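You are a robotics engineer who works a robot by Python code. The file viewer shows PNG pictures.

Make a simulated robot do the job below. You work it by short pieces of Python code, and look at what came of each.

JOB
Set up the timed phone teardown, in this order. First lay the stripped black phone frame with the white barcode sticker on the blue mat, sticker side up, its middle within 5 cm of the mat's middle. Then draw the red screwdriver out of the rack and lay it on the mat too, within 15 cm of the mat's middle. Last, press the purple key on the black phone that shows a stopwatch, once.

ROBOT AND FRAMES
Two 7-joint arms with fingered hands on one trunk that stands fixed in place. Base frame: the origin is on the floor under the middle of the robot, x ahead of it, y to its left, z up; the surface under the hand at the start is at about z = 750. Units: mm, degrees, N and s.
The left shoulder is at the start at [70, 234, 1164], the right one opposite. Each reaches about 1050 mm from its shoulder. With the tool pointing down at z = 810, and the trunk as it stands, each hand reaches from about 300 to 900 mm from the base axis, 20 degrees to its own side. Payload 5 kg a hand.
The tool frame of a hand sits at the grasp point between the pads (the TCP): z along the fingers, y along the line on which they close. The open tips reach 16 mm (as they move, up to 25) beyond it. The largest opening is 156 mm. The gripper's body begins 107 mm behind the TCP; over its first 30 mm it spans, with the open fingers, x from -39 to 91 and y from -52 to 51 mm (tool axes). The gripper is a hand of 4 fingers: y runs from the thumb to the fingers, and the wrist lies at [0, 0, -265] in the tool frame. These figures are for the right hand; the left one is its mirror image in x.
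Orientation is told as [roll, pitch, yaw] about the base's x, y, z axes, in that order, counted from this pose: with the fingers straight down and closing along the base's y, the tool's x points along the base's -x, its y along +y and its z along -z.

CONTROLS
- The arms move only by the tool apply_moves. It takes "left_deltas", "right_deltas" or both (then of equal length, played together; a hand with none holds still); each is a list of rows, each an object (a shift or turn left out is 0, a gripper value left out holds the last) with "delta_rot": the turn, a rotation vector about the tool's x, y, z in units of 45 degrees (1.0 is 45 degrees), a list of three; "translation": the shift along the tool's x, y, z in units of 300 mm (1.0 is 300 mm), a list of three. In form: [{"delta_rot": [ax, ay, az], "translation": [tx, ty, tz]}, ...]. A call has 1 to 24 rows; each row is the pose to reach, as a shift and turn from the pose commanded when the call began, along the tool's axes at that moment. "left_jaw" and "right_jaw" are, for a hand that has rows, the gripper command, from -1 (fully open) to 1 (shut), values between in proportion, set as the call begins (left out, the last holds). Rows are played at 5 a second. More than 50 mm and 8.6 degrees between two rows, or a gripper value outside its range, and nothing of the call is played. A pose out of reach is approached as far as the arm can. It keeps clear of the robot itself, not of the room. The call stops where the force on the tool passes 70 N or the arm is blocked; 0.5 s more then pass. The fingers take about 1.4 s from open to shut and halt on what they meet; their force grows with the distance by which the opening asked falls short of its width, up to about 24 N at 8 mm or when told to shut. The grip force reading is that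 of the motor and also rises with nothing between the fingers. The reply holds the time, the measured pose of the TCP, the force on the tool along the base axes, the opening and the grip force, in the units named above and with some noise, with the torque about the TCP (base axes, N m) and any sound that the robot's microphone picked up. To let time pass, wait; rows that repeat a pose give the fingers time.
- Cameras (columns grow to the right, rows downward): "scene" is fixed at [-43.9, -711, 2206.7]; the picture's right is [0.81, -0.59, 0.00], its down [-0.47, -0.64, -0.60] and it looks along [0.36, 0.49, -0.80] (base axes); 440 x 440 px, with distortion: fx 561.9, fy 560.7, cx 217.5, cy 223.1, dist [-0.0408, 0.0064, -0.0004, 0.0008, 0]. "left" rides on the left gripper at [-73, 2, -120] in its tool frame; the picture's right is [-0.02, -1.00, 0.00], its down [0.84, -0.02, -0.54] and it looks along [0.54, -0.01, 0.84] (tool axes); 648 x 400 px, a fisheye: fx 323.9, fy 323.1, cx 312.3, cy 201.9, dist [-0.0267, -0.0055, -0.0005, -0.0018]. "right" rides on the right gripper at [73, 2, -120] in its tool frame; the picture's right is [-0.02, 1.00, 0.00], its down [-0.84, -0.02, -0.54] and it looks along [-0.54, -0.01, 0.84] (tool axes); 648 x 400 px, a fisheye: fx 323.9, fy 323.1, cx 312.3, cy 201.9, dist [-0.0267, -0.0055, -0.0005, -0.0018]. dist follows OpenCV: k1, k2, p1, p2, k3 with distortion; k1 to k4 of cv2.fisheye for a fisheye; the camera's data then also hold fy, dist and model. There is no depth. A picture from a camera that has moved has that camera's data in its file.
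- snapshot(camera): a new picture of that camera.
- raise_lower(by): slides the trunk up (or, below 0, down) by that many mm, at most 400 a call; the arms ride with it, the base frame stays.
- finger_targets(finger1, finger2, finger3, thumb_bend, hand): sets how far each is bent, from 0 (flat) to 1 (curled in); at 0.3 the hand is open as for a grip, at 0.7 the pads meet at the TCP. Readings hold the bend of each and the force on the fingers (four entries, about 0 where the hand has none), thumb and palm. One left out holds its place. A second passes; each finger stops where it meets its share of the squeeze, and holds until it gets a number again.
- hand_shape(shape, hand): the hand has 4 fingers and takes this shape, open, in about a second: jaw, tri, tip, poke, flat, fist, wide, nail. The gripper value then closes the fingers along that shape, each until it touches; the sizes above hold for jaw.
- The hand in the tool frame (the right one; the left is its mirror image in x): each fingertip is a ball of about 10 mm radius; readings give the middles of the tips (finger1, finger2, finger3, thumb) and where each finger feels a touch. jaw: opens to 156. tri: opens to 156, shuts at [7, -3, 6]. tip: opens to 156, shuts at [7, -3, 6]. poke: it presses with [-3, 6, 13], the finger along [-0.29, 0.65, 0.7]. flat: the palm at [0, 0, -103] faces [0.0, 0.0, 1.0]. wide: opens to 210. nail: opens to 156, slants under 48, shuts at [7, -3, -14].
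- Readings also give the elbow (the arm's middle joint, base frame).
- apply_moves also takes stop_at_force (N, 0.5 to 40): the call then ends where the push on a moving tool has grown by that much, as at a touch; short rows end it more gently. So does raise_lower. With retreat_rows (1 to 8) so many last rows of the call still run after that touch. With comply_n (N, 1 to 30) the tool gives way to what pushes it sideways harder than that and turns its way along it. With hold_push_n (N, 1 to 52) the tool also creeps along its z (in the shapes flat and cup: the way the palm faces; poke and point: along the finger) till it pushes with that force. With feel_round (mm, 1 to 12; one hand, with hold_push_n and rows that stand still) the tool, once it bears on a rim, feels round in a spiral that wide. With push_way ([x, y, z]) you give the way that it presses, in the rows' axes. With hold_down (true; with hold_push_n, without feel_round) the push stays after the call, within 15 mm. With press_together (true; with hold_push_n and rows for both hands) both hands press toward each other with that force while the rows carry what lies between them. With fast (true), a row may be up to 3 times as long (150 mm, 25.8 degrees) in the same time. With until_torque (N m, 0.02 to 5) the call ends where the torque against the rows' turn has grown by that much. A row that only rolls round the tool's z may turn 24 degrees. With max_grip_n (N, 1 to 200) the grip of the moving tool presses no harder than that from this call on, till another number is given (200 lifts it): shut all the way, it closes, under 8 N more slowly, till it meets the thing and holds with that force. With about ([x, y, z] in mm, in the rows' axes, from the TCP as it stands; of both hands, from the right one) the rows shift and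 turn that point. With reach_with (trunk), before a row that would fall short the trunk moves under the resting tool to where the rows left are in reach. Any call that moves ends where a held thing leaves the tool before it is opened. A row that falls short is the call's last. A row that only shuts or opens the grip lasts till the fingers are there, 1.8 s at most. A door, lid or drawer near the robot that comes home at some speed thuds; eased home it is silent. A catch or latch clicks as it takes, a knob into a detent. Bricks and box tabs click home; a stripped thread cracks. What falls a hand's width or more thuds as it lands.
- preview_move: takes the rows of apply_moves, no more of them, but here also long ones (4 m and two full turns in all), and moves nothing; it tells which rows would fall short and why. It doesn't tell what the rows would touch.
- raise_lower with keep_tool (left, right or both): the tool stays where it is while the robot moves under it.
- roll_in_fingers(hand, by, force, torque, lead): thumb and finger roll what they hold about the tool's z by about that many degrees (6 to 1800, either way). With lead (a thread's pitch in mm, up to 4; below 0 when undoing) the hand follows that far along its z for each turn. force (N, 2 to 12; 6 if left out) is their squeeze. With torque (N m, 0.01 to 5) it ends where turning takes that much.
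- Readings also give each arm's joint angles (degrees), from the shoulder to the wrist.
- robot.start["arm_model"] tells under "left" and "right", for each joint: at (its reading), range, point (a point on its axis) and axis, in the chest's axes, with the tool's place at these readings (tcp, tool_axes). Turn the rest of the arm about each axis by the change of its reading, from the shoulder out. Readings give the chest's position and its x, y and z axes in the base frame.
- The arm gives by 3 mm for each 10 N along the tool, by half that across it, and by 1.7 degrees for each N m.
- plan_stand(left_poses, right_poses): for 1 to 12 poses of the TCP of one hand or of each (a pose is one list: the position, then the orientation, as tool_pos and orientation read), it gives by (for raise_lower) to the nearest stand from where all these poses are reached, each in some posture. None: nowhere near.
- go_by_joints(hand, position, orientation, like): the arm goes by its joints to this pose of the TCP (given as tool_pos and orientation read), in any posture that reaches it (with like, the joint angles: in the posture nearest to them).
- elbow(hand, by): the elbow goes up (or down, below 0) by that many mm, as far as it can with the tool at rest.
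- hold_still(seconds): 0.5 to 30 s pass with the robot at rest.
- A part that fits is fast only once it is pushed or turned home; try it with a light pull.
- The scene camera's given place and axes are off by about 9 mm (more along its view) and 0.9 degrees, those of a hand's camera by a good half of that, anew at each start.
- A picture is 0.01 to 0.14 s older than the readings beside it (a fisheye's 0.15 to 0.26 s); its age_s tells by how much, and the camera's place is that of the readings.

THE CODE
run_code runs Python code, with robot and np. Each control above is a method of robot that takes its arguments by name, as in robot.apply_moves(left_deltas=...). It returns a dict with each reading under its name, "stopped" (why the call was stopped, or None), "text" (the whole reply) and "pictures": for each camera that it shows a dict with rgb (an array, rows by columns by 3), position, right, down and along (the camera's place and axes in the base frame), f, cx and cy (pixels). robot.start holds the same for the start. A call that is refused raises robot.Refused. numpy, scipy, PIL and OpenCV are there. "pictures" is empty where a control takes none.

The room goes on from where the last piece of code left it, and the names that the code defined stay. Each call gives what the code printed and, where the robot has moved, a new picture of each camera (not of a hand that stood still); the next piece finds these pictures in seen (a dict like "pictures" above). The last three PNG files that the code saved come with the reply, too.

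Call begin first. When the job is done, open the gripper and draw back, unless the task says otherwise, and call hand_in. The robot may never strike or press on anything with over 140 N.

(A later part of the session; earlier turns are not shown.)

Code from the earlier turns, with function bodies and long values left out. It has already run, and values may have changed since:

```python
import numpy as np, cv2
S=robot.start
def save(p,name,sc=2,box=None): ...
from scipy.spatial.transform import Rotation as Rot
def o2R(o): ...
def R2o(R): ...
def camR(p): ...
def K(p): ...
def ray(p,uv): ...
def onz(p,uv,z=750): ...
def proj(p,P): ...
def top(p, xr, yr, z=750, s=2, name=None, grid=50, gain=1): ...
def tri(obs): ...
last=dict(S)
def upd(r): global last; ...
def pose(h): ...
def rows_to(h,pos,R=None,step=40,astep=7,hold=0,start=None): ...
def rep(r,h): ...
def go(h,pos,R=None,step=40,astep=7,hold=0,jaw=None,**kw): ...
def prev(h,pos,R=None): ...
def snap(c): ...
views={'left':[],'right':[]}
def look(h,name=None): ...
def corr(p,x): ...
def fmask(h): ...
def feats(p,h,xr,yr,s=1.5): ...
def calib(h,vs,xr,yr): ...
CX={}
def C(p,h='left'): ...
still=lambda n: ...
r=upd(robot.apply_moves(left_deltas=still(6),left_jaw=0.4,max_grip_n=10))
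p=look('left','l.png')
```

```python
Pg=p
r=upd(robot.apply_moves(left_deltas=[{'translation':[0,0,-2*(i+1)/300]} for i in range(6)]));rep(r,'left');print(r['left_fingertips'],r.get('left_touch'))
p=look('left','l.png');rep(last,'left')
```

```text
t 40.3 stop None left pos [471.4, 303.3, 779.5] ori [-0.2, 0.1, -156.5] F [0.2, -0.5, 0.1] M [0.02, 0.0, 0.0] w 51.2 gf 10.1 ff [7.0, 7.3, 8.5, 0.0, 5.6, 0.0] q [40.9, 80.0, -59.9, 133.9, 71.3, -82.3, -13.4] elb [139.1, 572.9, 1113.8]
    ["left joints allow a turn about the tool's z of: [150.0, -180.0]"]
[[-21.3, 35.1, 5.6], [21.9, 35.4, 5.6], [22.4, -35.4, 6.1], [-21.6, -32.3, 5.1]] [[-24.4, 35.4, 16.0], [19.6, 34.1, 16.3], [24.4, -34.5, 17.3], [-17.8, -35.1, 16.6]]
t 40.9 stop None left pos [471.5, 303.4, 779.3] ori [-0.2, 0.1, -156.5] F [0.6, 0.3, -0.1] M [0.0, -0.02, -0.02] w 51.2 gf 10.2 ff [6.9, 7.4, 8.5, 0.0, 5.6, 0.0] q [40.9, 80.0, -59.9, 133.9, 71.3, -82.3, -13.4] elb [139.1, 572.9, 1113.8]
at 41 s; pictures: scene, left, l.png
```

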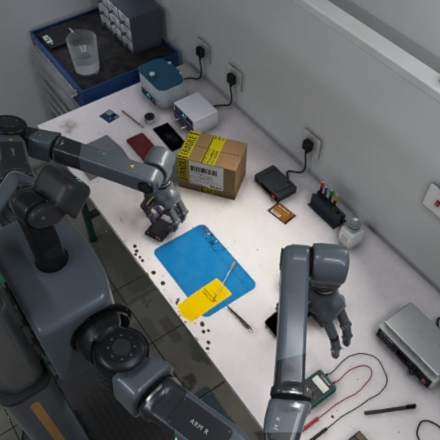

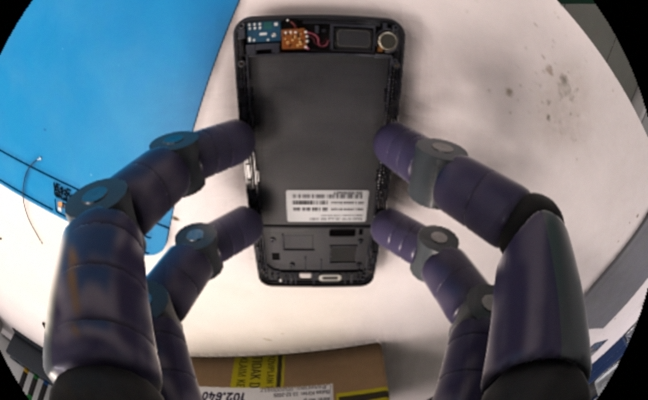

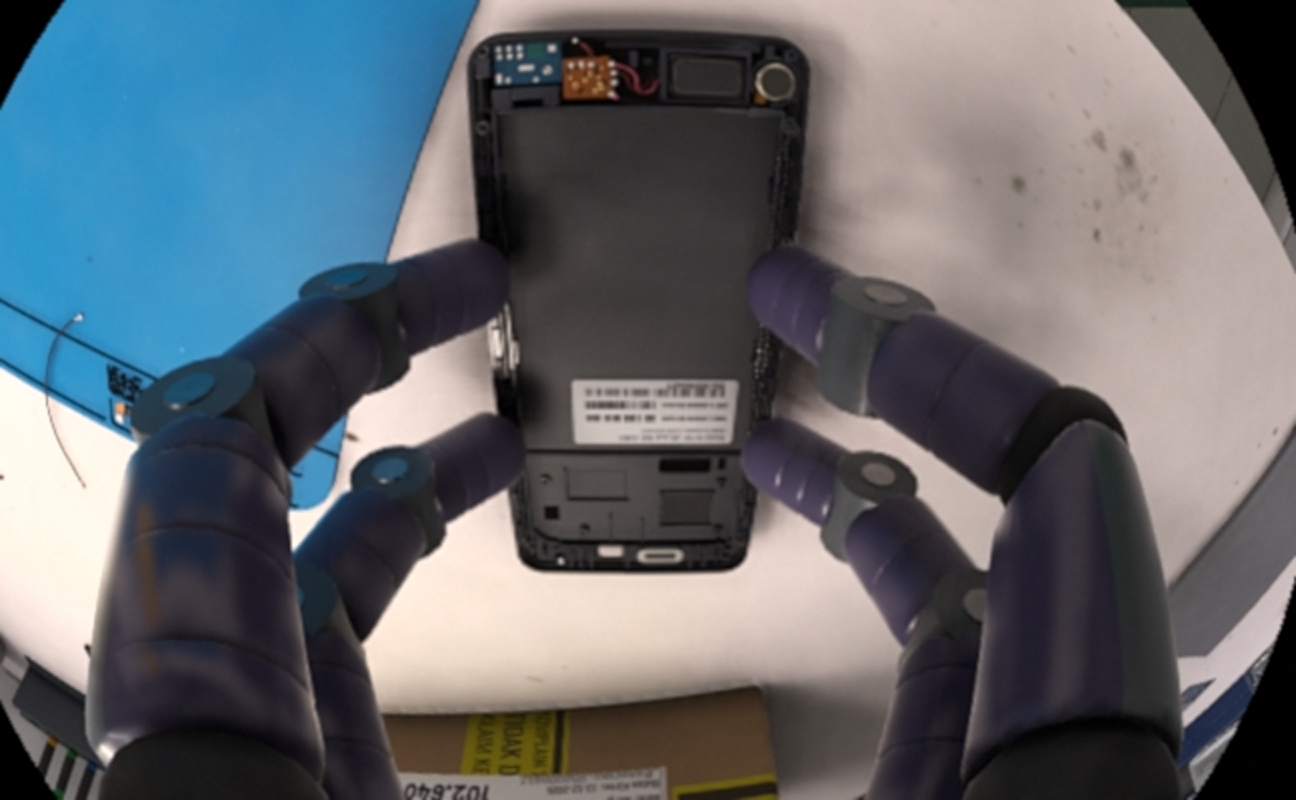

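```python
prev('left',[457,92,770],[0,0,-180])
r=go('left',[470,302,793],[0,0,-156.5],step=4)
r=go('left',[457,92,793],[0,0,-180],step=11,astep=2,hold=2)
p=look('left','l.png');rep(last,'left')
top(C(p),(340,620),(-60,260),z=754,s=3,name='a.png',grid=20)
```

```text
every row is in reach
left fingertips at the last pose, as now bent (base frame): [[433.0, 56.0, 765.0], [477.0, 55.0, 765.0], [478.0, 126.0, 765.0], [434.0, 123.0, 766.0]]
t 42.0 stop None left pos [469.3, 301.1, 792.9] ori [-0.2, 0.2, -156.5] F [-0.3, 0.1, 0.1] M [-0.01, 0.0, -0.02] w 51.2 gf 9.9 ff [6.9, 7.4, 8.6, 0.0, 5.6, 0.0] q [41.7, 80.6, -58.9, 135.0, 72.9, -83.4, -13.1] elb [138.5, 577.6, 1116.7]
    ["left joints allow a turn about the tool's z of: [150.0, -180.0]"]
t 46.5 stop None left pos [457.3, 90.7, 793.5] ori [0.2, 0.0, 179.7] F [0.3, 0.1, -0.2] M [0.01, 0.01, 0.01] w 51.2 gf 9.7 ff [6.6, 7.2, 8.2, 0.0, 5.5, 0.0] q [48.1, 49.0, -68.6, 133.3, 62.7, -98.8, -13.4] elb [266.5, 477.8, 1007.1]
    ["left joints allow a turn about the tool's z of: [160.0, -190.0]"]
t 47.1 stop None left pos [457.4, 90.7, 793.6] ori [0.3, 0.1, 179.7] F [0.3, 0.3, -0.5] M [-0.01, 0.02, -0.02] w 51.2 gf 9.3 ff [6.7, 7.2, 8.3, 0.0, 5.5, 0.0] q [48.0, 49.0, -68.6, 133.3, 62.7, -98.8, -13.4] elb [266.5, 477.8, 1007.1]
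at 47 s; pictures: scene, left, l.png, a.png
```

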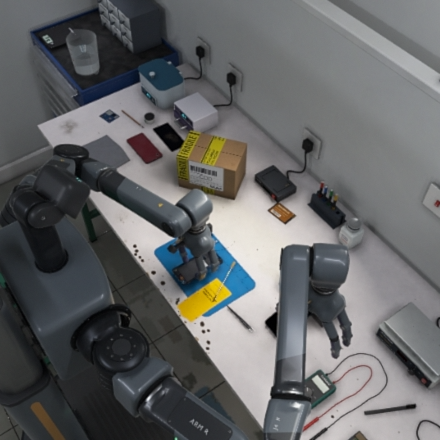

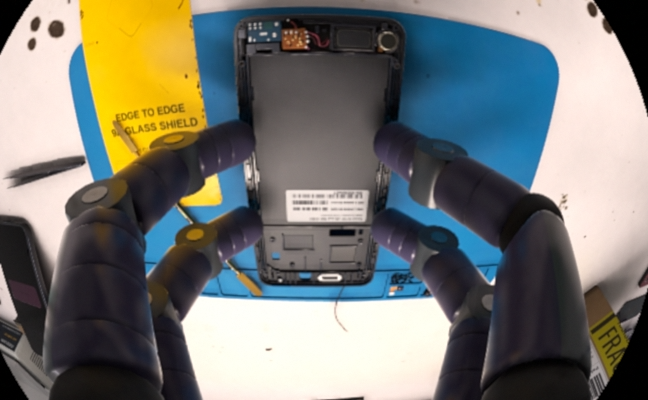

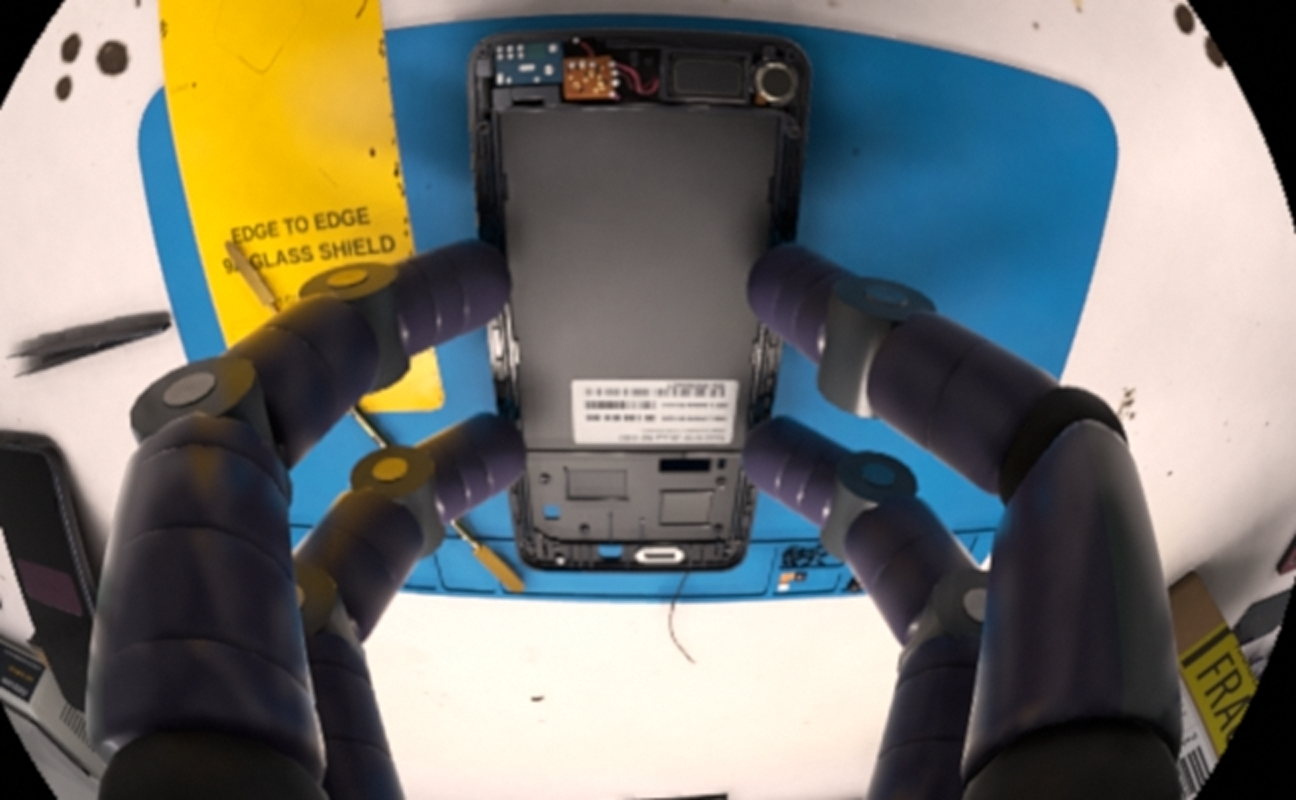

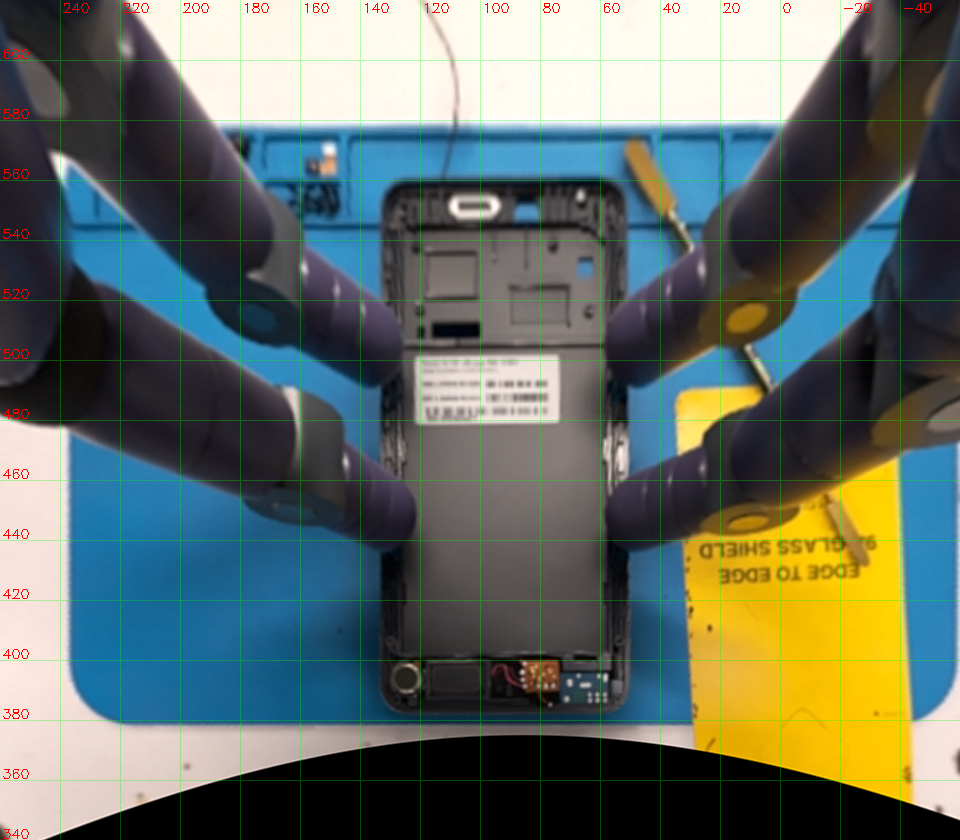

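```python
r=go('left',[458,89,780],[0,0,-180],step=4,hold=2)
r=go('left',[458,89,765],[0,0,-180],step=1,stop_at_force=2.5)
p=look('left','l.png');rep(last,'left')
```

```text
t 48.4 stop None left pos [457.2, 91.6, 781.9] ori [0.3, -0.1, -179.7] F [1.1, 0.2, -1.0] M [0.01, 0.05, 0.01] w 51.2 gf 9.8 ff [6.7, 7.3, 8.2, 0.0, 5.5, 0.1] q [47.2, 48.8, -69.6, 132.5, 61.1, -97.7, -13.2] elb [264.0, 480.3, 1003.8]
    ["left joints allow a turn about the tool's z of: [160.0, -190.0]"]
t 51.4 stop stopped in row 12 (left hand): the force on the tool changed by as much as was asked; the commanded pose now lies on the row's line, as far along as the tool got left pos [458.1, 87.4, 771.5] ori [0.1, 0.3, -179.9] F [-0.6, 0.1, 0.5] M [0.02, -0.07, 0.02] w 51.4 gf 10.2 ff [6.3, 7.7, 9.8, 0.0, 5.3, 0.0] q [46.7, 48.5, -70.5, 131.8, 59.5, -96.9, -13.4] elb [265.0, 476.9, 999.6]
    ["left joints allow a turn about the tool's z of: [160.0, -200.0]", "stopped in row 12 (left hand): the force on the tool changed by as much as was asked; the commanded pose now lies on the row's line, as far along as the tool got"]
t 52.0 stop None left pos [457.8, 87.7, 771.8] ori [-0.2, 0.0, -179.9] F [-0.2, 0.7, 1.5] M [-0.03, -0.08, 0.02] w 51.4 gf 10.1 ff [6.2, 7.7, 9.7, 0.0, 5.5, 0.0] q [46.8, 48.3, -70.5, 131.6, 59.8, -97.3, -13.4] elb [263.2, 472.9, 1001.1]
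at 52 s; pictures: scene, left, l.png
```

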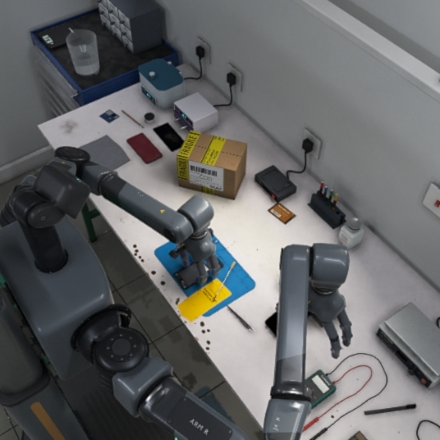

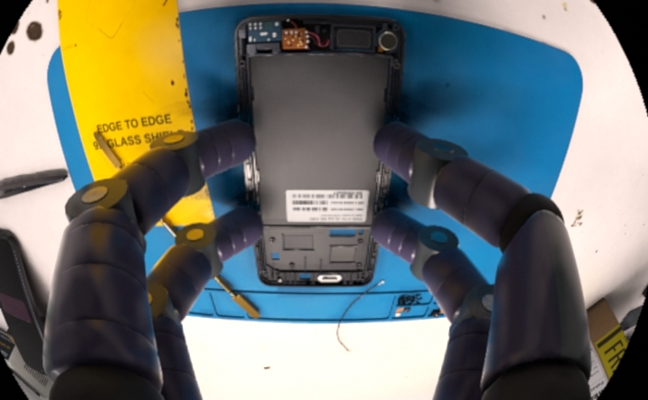

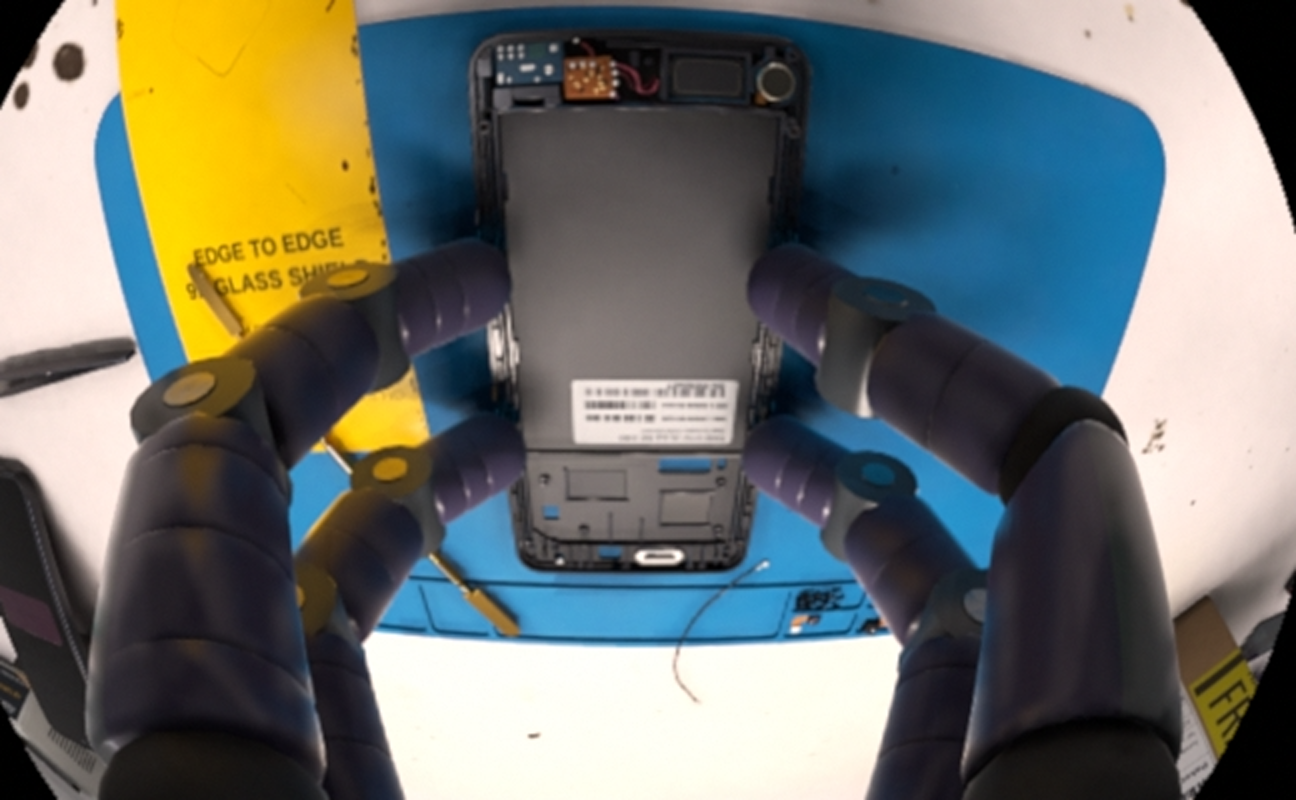

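```python
r=upd(robot.apply_moves(left_deltas=still(5),left_jaw=0.05));rep(r,'left')
r=go('left',[458,88,795],[0,0,-180],step=4)
r=go('left',[470,100,900],[0,0,-180],step=30)
p=look('left','l.png')
top(C(p),(340,620),(-100,260),z=755,s=3,name='a.png',grid=20)
```

```text
t 53.7 stop None left pos [457.8, 87.7, 771.5] ori [-0.2, -0.1, -179.9] F [0.4, 0.9, 0.2] M [-0.02, 0.0, 0.01] w 73.9 gf 0.0 ff [0.1, 0.0, 0.0, 0.1, 0.0, 0.2] q [46.8, 48.2, -70.5, 131.5, 59.9, -97.4, -13.4] elb [263.0, 473.3, 1001.5]
    ["left joints allow a turn about the tool's z of: [160.0, -200.0]"]
t 55.4 stop None left pos [457.1, 89.1, 795.7] ori [0.1, 0.2, 179.9] F [0.2, 0.5, -0.3] M [0.01, 0.0, 0.0] w 73.9 gf 0.1 ff [0.0, 0.0, 0.0, 0.1, 0.1, 0.0] q [48.1, 48.4, -68.4, 133.2, 62.4, -99.3, -13.1] elb [269.5, 473.9, 1006.5]
    ["left joints allow a turn about the tool's z of: [160.0, -190.0]"]
t 56.6 stop None left pos [468.3, 98.7, 899.3] ori [0.0, 0.3, 179.9] F [0.7, -0.8, 0.4] M [0.01, -0.05, 0.0] w 73.9 gf 0.0 ff [0.0, 0.1, 0.0, 0.1, 0.0, 0.0] q [62.3, 50.4, -65.0, 135.3, 79.5, -104.1, -10.5] elb [294.5, 486.5, 1065.0]
    ["left joints allow a turn about the tool's z of: [160.0, -180.0]"]
at 57 s; pictures: scene, left, l.png, a.png
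```

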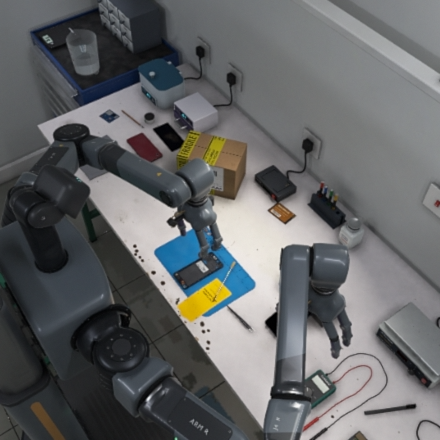

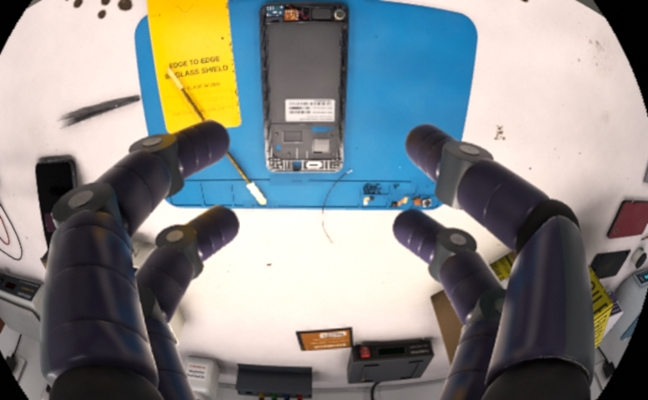

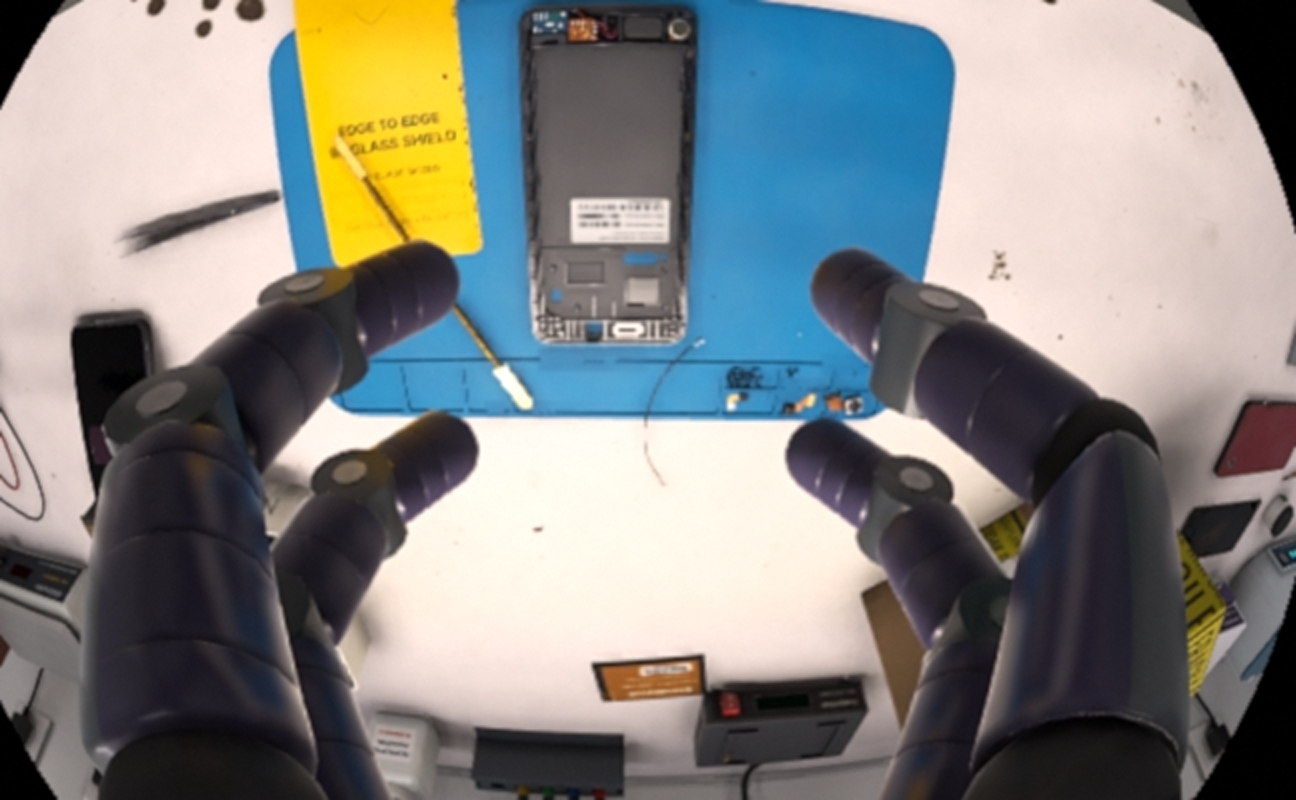

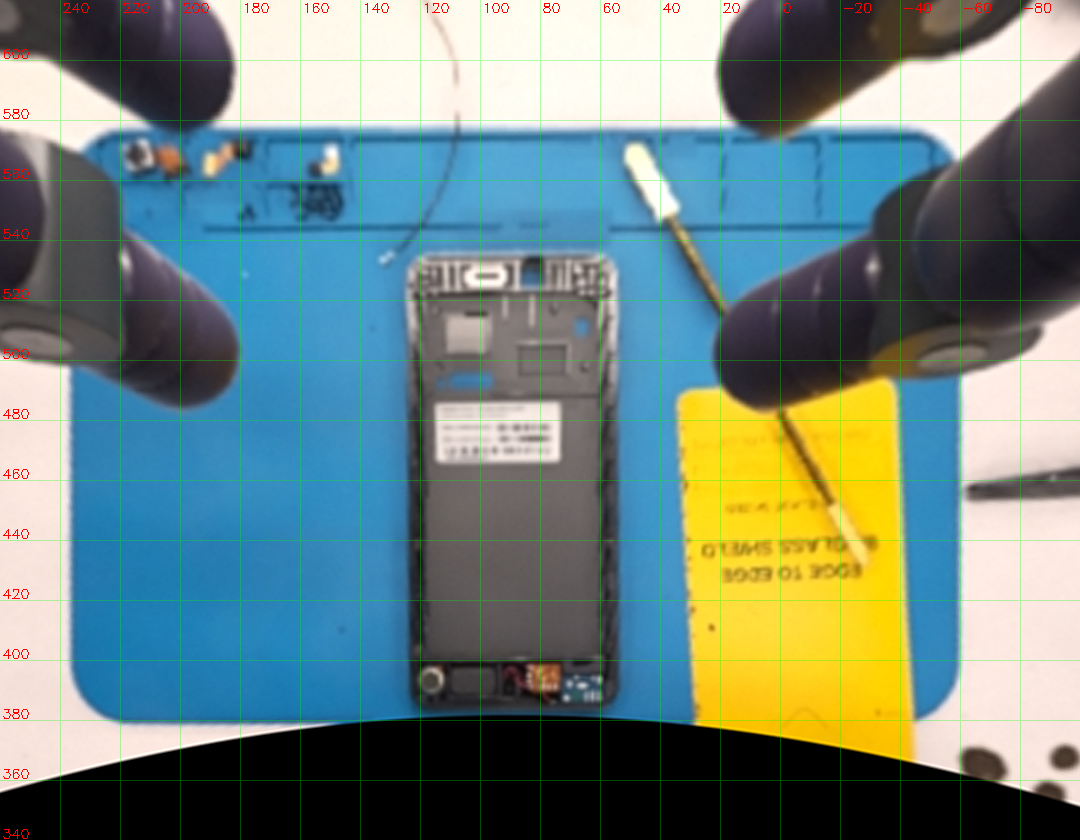

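```python
def Rtilt(phi,alpha,spin=0):
    # left hand, camera on the near/under side; tool z leans by alpha toward azimuth -phi
    return Rot.from_euler('z',-phi,degrees=True).as_matrix()@Rot.from_euler('y',-alpha,degrees=True).as_matrix()@o2R([0,0,180])@Rot.from_euler('z',spin,degrees=True).as_matrix()
print(Rtilt(60,50))
r=go('left',[680,80,980],Rtilt(0,10),jaw=-1);p=look('left','l0.png');VA=p
r=upd(robot.hand_shape(shape='tip',hand='left'));print(r['left_fingertips'],r['left_grip_width'],r['left_bend'])
for j in (0.3,0.65,0.9):
    r=upd(robot.apply_moves(left_deltas=still(4),left_jaw=j));print(j,r['left_fingertips'],r['left_grip_width'],r['left_bend'])
    if j==0.65: save(snap('left'),'l1.png',2)
save(snap('scene'),'s.png',5,(200,110,360,270))
```

```text
[[ 3.21393805e-01 -8.66025404e-01  3.83022222e-01]
 [-5.56670399e-01 -5.00000000e-01 -6.63413948e-01]
 [ 7.66044443e-01 -9.38133875e-17 -6.42787610e-01]]
t 58.8 stop None left pos [682.3, 80.2, 978.7] ori [0.0, 9.4, -179.9] F [0.3, 0.5, 0.4] M [0.0, 0.0, -0.01] w 155.3 gf 0.1 ff [0.1, 0.1, 0.1, 0.1, 0.0, 0.0] q [78.3, 33.6, -68.8, 101.0, 74.2, -101.8, -27.3] elb [375.0, 400.7, 1117.5]
    ["left joints allow a turn about the tool's z of: [140.0, -200.0]"]
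[[-22.2, 86.7, 6.1], [22.1, 88.6, 6.1], [23.1, -88.3, 5.3], [-21.9, -86.6, 6.0]] 155.4 [0.3, 0.3, 0.3, 0.3]
0.3 [[-21.9, 36.6, 6.4], [21.7, 36.5, 5.9], [21.9, -36.5, 6.1], [-22.4, -36.7, 6.0]] 54.5 [0.56, 0.56, 0.56, 0.56]
0.65 [[-22.2, 23.0, 6.0], [22.5, 22.8, 6.0], [22.7, -22.6, 6.6], [-22.2, -22.8, 5.6]] 26.9 [0.63, 0.63, 0.63, 0.63]
0.9 [[-22.0, 13.3, 7.1], [22.4, 12.7, 6.6], [21.8, -12.9, 6.4], [-22.7, -14.2, 6.3]] 7.3 [0.68, 0.68, 0.68, 0.68]
at 66 s; pictures: scene, left, l0.png, l1.png, s.png
```

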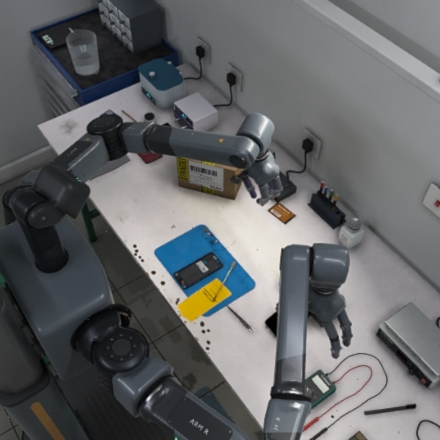

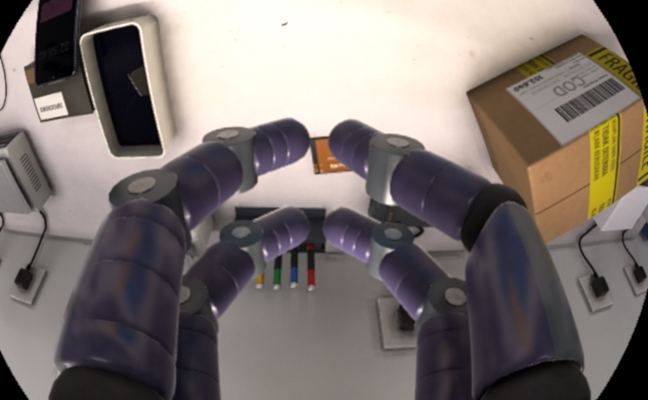

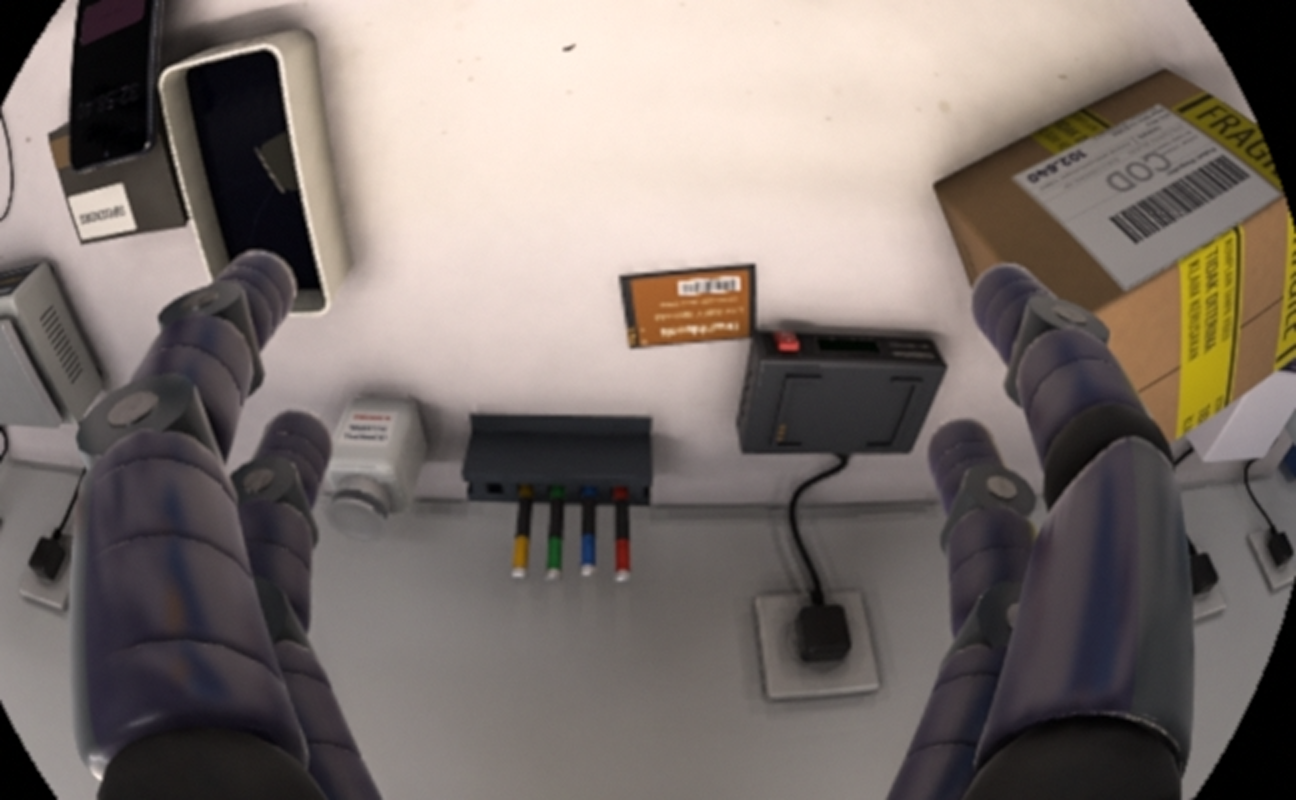

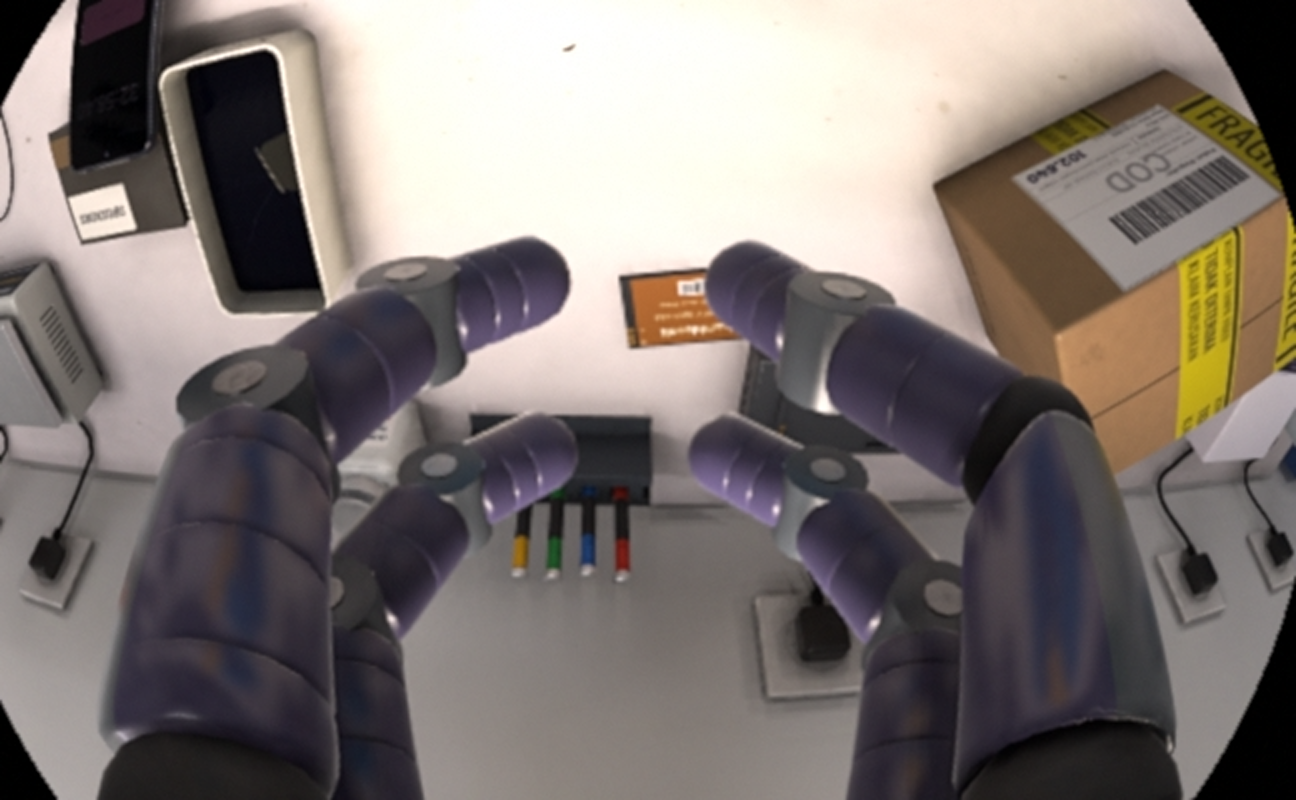

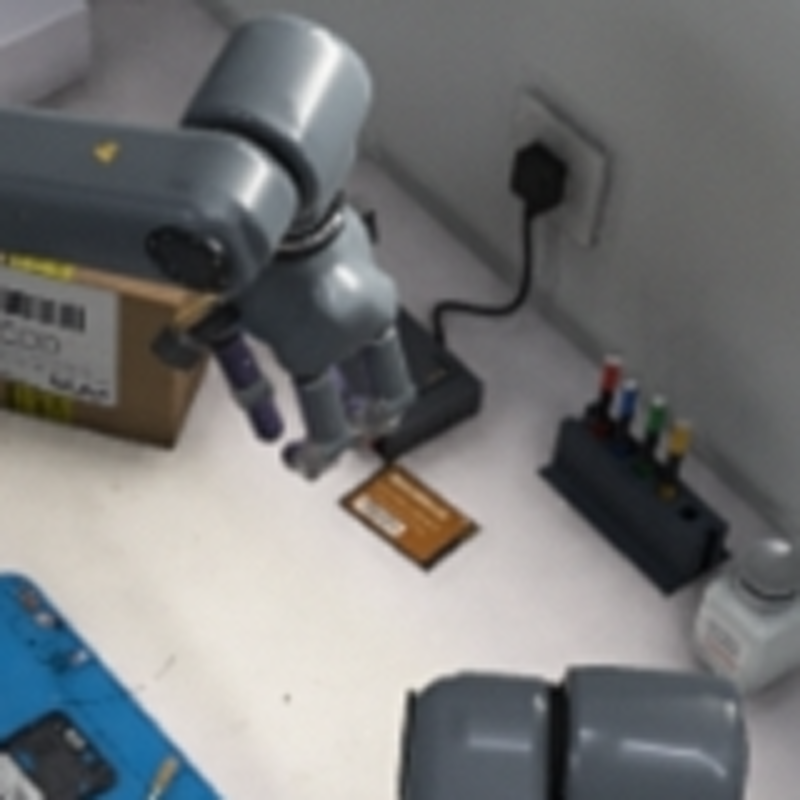

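```python
def height(p,b,t,z=752):
    B=onz(p,[b],z)[0];d=ray(p,[t])[0];o=p['position'];s=((B-o)[:2]@d[:2])/(d[:2]@d[:2]);return B,o+s*d
print('box',height(C(VA),(467,93.5),(531,169)))
print('box2',height(C(VA),(583,35),(643,97)))
print('wall',onz(C(VA),[(370,254)],752))
r=go('right',[520,-340,1060],[0,0,10])
r=go('left',[790,120,960],Rtilt(25,25),jaw=0.0,hold=2);VB=look('left','l0.png')
```

```text
box (array([721.82043389, 260.31981971, 752.        ]), array([720.27641687, 261.39475042, 901.10475416]))
box2 (array([599.72802974, 423.60759179, 752.        ]), array([623.18836167, 421.48079718, 881.41168801]))
wall [[1018.59113302  180.48795086  752.        ]]
t 67.2 stop None right pos [519.6, -341.0, 1059.4] ori [-0.2, 0.1, 10.0] F [-0.8, -0.5, 0.3] M [-0.01, -0.01, 0.03] w 155.9 gf 0.1 ff [0.0, 0.1, 0.0, 0.0, 0.0, 0.0] q [88.3, 76.8, -65.6, 122.9, 102.4, -109.5, -51.9] elb [178.6, -568.5, 1177.7]
    ["right joints allow a turn about the tool's z of: [220.0, -120.0]"]
t 68.9 stop None left pos [789.2, 120.9, 962.7] ori [0.1, 24.9, 154.8] F [0.3, -0.4, 0.2] M [0.01, 0.02, -0.01] w 77.0 gf 0.1 ff [0.0, 0.0, 0.0, 0.0, 0.1, 0.0] q [75.1, 39.0, -68.9, 94.0, 68.1, -79.7, -63.8] elb [357.9, 431.3, 1105.8]
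    ["left joints allow a turn about the tool's z of: [110.0, -280.0]"]
at 69 s; pictures: scene, right, left, l0.png
```

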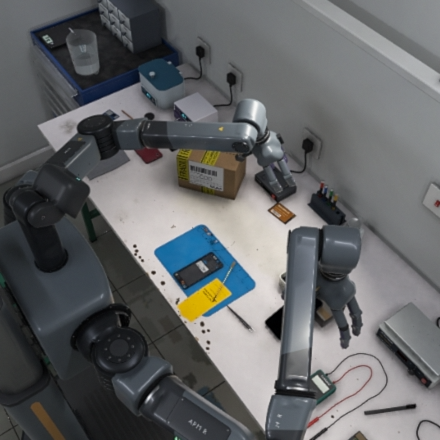

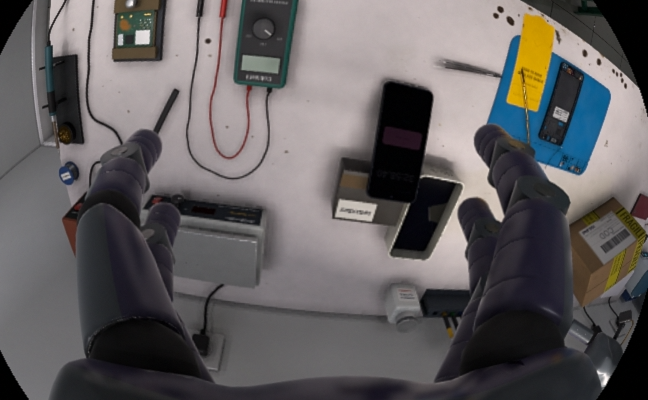

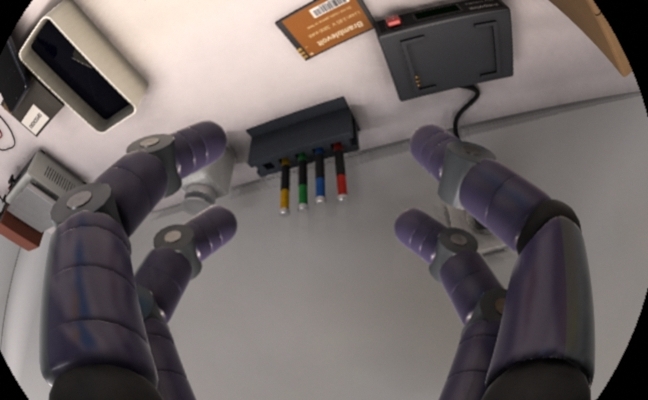

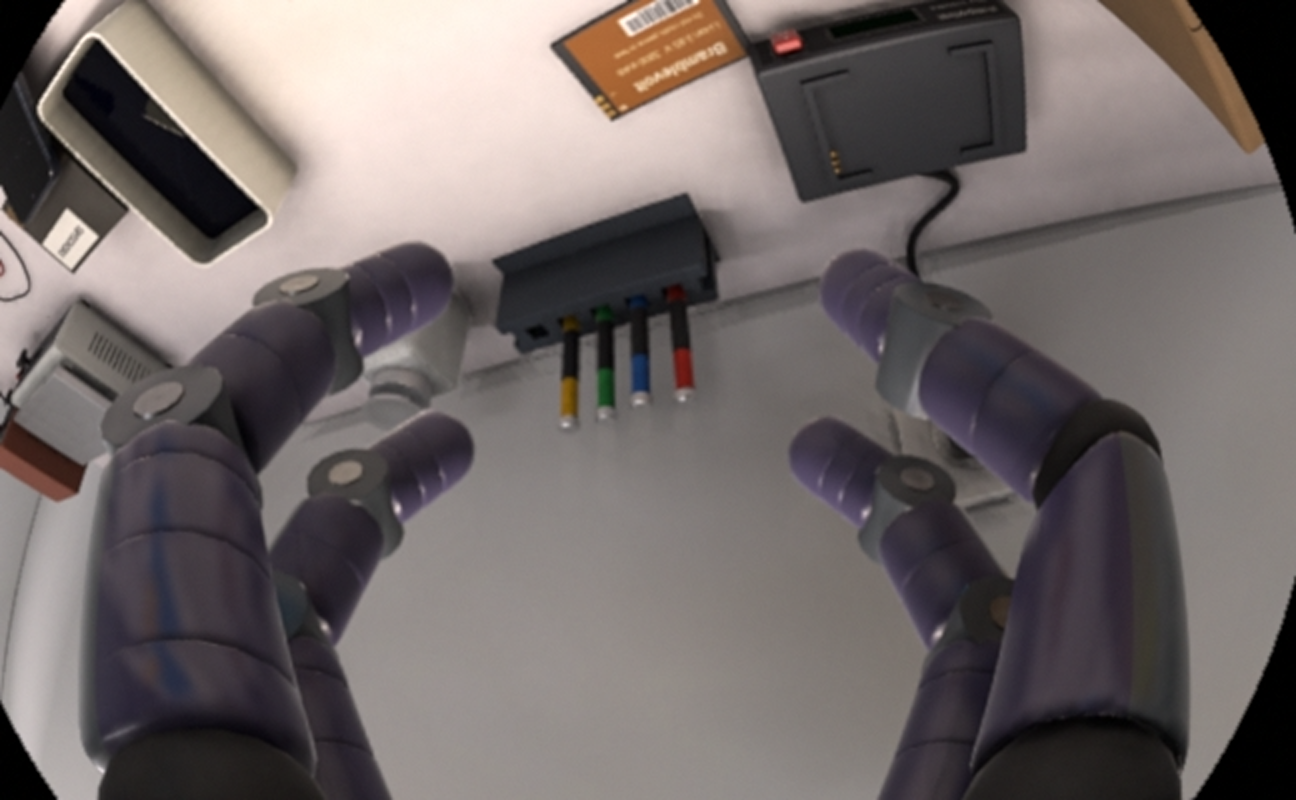

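```python
A,B=C(VA),C(VB)
print('redtop',tri([(A,(311,287.3)),(B,(342.2,197.7))]))
print('bluetop',tri([(A,(293.6,284.3)),(B,(320.2,199.3))]))
print('redhole',tri([(A,(310,246.3)),(B,(337,146.5))]))
print('rackcorner',tri([(A,(325,208.3)),(B,(343.5,97))]))
print('charger corner',tri([(A,(371,226)),(B,(401.5,100.3))]),tri([(A,(455,226)),(B,(513,75))]))
def tcp_for(pt,R,off=(22,0,6)): return np.array(pt,float)-R@np.array(off,float)
for phi,al in [(50,45),(55,45),(60,45),(65,45),(55,55),(60,55),(65,55),(70,55)]:
    R=Rtilt(phi,al);t=tcp_for([945,85,852],R);w=t-265*R[:,2]
    ps=[list(t)+list(R2o(R)),list(t+[0,0,75])+list(R2o(R))]
    print(phi,al,t.round(),w.round(),round(np.hypot(w[0]-70,w[1]-234)),robot.plan_stand(left_poses=ps)['text'])
```

```text
redtop (array([943.24984003,  80.7665493 , 864.74695162]), [array([ 0. , -0.2]), array([0. , 0.2])])
bluetop (array([938.59414875,  58.8167963 , 863.68499451]), [array([ 0. , -0.1]), array([0. , 0.2])])
redhole (array([939.71888727,  79.05625929, 799.33275491]), [array([ 0.1, -0.4]), array([0. , 0.6])])
rackcorner (array([912.80168363,  99.61687353, 751.46640786]), [array([ 0.1, -0.1]), array([-0. ,  0.2])])
charger corner (array([911.29739205, 161.97315081, 786.00717504]), [array([ 0.2, -0.4]), array([-0.1,  0.7])]) (array([905.94946013, 286.09555656, 791.60422426]), [array([ 0.2, -0.3]), array([-0.2,  0.5])])
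50 45 [932. 100. 841.] [ 812.  244. 1028.] 742 by: -100.0
55 45 [934. 101. 841.] [ 826.  255. 1028.] 756 by: None
60 45 [935. 102. 841.] [ 841.  264. 1028.] 772 by: None
65 45 [937. 103. 841.] [ 857.  273. 1028.] 788 by: None
55 55 [935.  99. 837.] [810. 277. 989.] 742 by: -100.0
60 55 [936. 100. 837.] [828. 288. 989.] 760 by: None
65 55 [938. 101. 837.] [846. 298. 989.] 778 by: None
70 55 [939. 101. 837.] [865. 305. 989.] 798 by: None
at 69 s; pictures: scene
```

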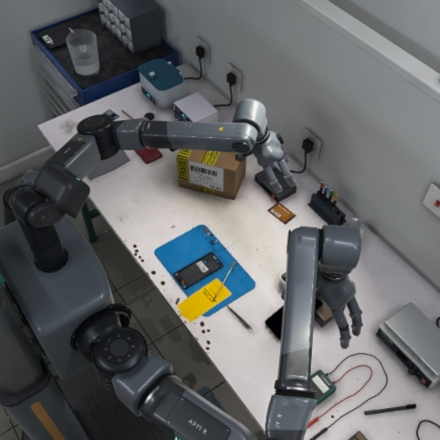

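```python
AM=S['arm_model']
def fk(h,q,chest=(0,0,0)):
    m=AM[h];Rr=np.eye(3);t=np.zeros(3);pts=[]
    for i in range(7):
        a=np.array(m['axis'][i]);a/=np.linalg.norm(a);p=np.array(m['point'][i])
        pts.append(Rr@p+t)
        Ri=Rot.from_rotvec(a*(q[i]-m['at'][i]),degrees=True).as_matrix()
        t=t+Rr@(p-Ri@p);Rr=Rr@Ri
    return Rr@np.array(m['tcp'])+t+chest,Rr@np.array(m['tool_axes']).T,np.array(pts)+chest
p_,R_,pts=fk('left',last['left_joint angles'],np.array(last['chest position']));print(p_,pose('left')[0],pts.round())
for q4 in (2,10,20,30,40,50,60,90,143):
    q=list(last['left_joint angles']);q[3]=q4
    pts=fk('left',q)[2];print(q4,np.linalg.norm(pts[5]-pts[1]).round(1))
for phi,al in [(52,45),(55,50),(57,55),(58,60),(60,60),(60,65),(62,65),(62,70),(65,70)]:
    R=Rtilt(phi,al);t=tcp_for([943,81,852],R);w=t-265*R[:,2]
    ps=[list(t)+list(R2o(R)),list(t+[0,0,65])+list(R2o(R))]
    print(phi,al,t.round(),w.round(),round(np.hypot(w[0]-70,w[1]-234)),robot.plan_stand(left_poses=ps)['text'])
```

```text
[789.65487031 119.94100984 962.61837699] [789.2 121.1 962.4] [[  70.  156. 1170.]
 [  70.  232. 1170.]
 [ 149.  299. 1149.]
 [ 355.  430. 1107.]
 [ 463.  345. 1129.]
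 [ 688.  168. 1202.]
 [ 709.  158. 1152.]]
2 778.9
10 784.6
20 786.5
30 782.4
40 772.5
50 756.7
60 735.3
90 638.8
143 371.5
52 45 [931.  97. 841.] [ 815.  244. 1028.] 746 by: -100.0
55 50 [932.  96. 839.] [ 816.  263. 1009.] 746 by: None
57 55 [933.  96. 837.] [815. 278. 989.] 747 by: None
58 60 [934.  95. 836.] [813. 289. 968.] 745 by: -200.0
60 60 [935.  95. 836.] [820. 294. 968.] 753 by: None
60 65 [936.  94. 835.] [816. 302. 947.] 749 by: None
62 65 [936.  94. 835.] [823. 306. 947.] 757 by: None
62 70 [937.  93. 833.] [820. 312. 924.] 754 by: None
65 70 [937.  93. 833.] [832. 319. 924.] 767 by: None
at 69 s; pictures: scene
```

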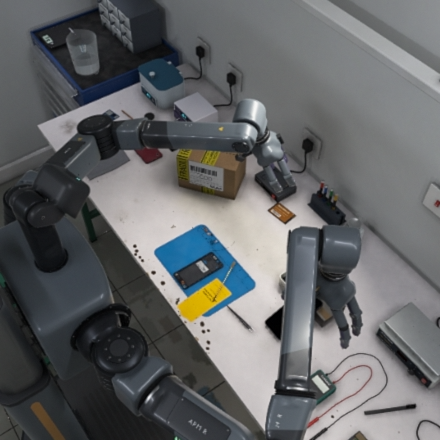

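```python
r=upd(robot.raise_lower(by=-100,keep_tool='both'));rep(r,'left');rep(r,'right');print(r['chest position'])
for phi,al in [(57,55),(60,55),(63,55),(66,55)]:
    R=Rtilt(phi,al);t=tcp_for([943,81,850],R)
    print(phi,al,t.round());prev('left',t,R)
```

```text
t 72.6 stop None left pos [789.5, 121.1, 962.6] ori [0.1, 25.1, 154.8] F [0.0, 0.0, 0.8] M [0.03, -0.01, 0.01] w 77.3 gf 0.1 ff [0.0, 0.0, 0.0, 0.0, 0.0, 0.1] q [83.4, 36.6, -65.9, 90.9, 73.7, -87.6, -64.7] elb [371.0, 418.0, 1047.4]
t 72.6 stop None right pos [518.0, -340.8, 1059.9] ori [0.1, -0.2, 10.0] F [-1.0, -0.1, -0.8] M [0.02, -0.03, 0.01] w 155.9 gf 0.0 ff [0.0, 0.0, 0.1, 0.0, 0.1, 0.1] q [115.9, 72.0, -82.4, 114.7, 112.4, -115.0, -51.7] elb [193.3, -558.7, 1131.8]
[0.3, 0.3, 1068.0]
57 55 [933.  96. 835.]
every row is in reach
left fingertips at the last pose, as now bent (base frame): [[889.0, 77.0, 813.0], [903.0, 55.0, 849.0], [983.0, 108.0, 849.0], [969.0, 129.0, 813.0]]
60 55 [934.  96. 835.]
every row is in reach
left fingertips at the last pose, as now bent (base frame): [[889.0, 79.0, 813.0], [902.0, 57.0, 848.0], [984.0, 105.0, 849.0], [972.0, 127.0, 813.0]]
63 55 [935.  97. 835.]
every row is in reach
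left fingertips at the last pose, as now bent (base frame): [[889.0, 82.0, 813.0], [901.0, 59.0, 849.0], [986.0, 103.0, 849.0], [974.0, 126.0, 813.0]]
66 55 [936.  97. 835.]
every row is in reach
left fingertips at the last pose, as now bent (base frame): [[889.0, 85.0, 813.0], [899.0, 61.0, 849.0], [987.0, 101.0, 849.0], [976.0, 124.0, 813.0]]
at 73 s; pictures: scene
```

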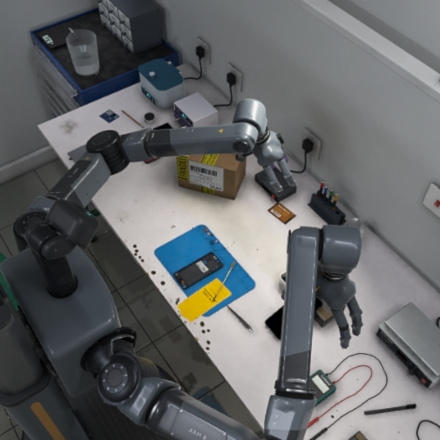

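```python
PHI,AL=62,55
Rg=Rtilt(PHI,AL);tg=tcp_for([942.5,80.5,850],Rg);fw=np.array([np.cos(np.radians(PHI)),-np.sin(np.radians(PHI)),0])
r=go('left',tg-55*fw+[0,0,85],Rg,step=20,astep=4,jaw=0.65,hold=2)
VC=look('left','l.png');print(fk('left',last['left_joint angles'],np.array(last['chest position']))[2].round())
save(snap('scene'),'s.png',5,(150,90,370,260))
```

```text
t 75.7 stop None left pos [909.5, 145.0, 920.6] ori [-0.2, 54.7, 117.9] F [0.6, 0.3, -0.2] M [-0.02, 0.0, -0.01] w 27.5 gf 0.0 ff [0.1, 0.0, 0.0, 0.0, 0.0, 0.0] q [74.0, 29.3, -49.4, 56.8, 97.4, -67.8, -136.3] elb [383.5, 384.3, 1002.8]
    ["left joints allow a turn about the tool's z of: [30.0, -310.0]"]
[[  70.  157. 1068.]
 [  70.  234. 1068.]
 [ 159.  285. 1043.]
 [ 382.  384. 1001.]
 [ 519.  371. 1026.]
 [ 808.  336. 1074.]
 [ 829.  296. 1043.]]
at 76 s; pictures: scene, left, l.png, s.png
```

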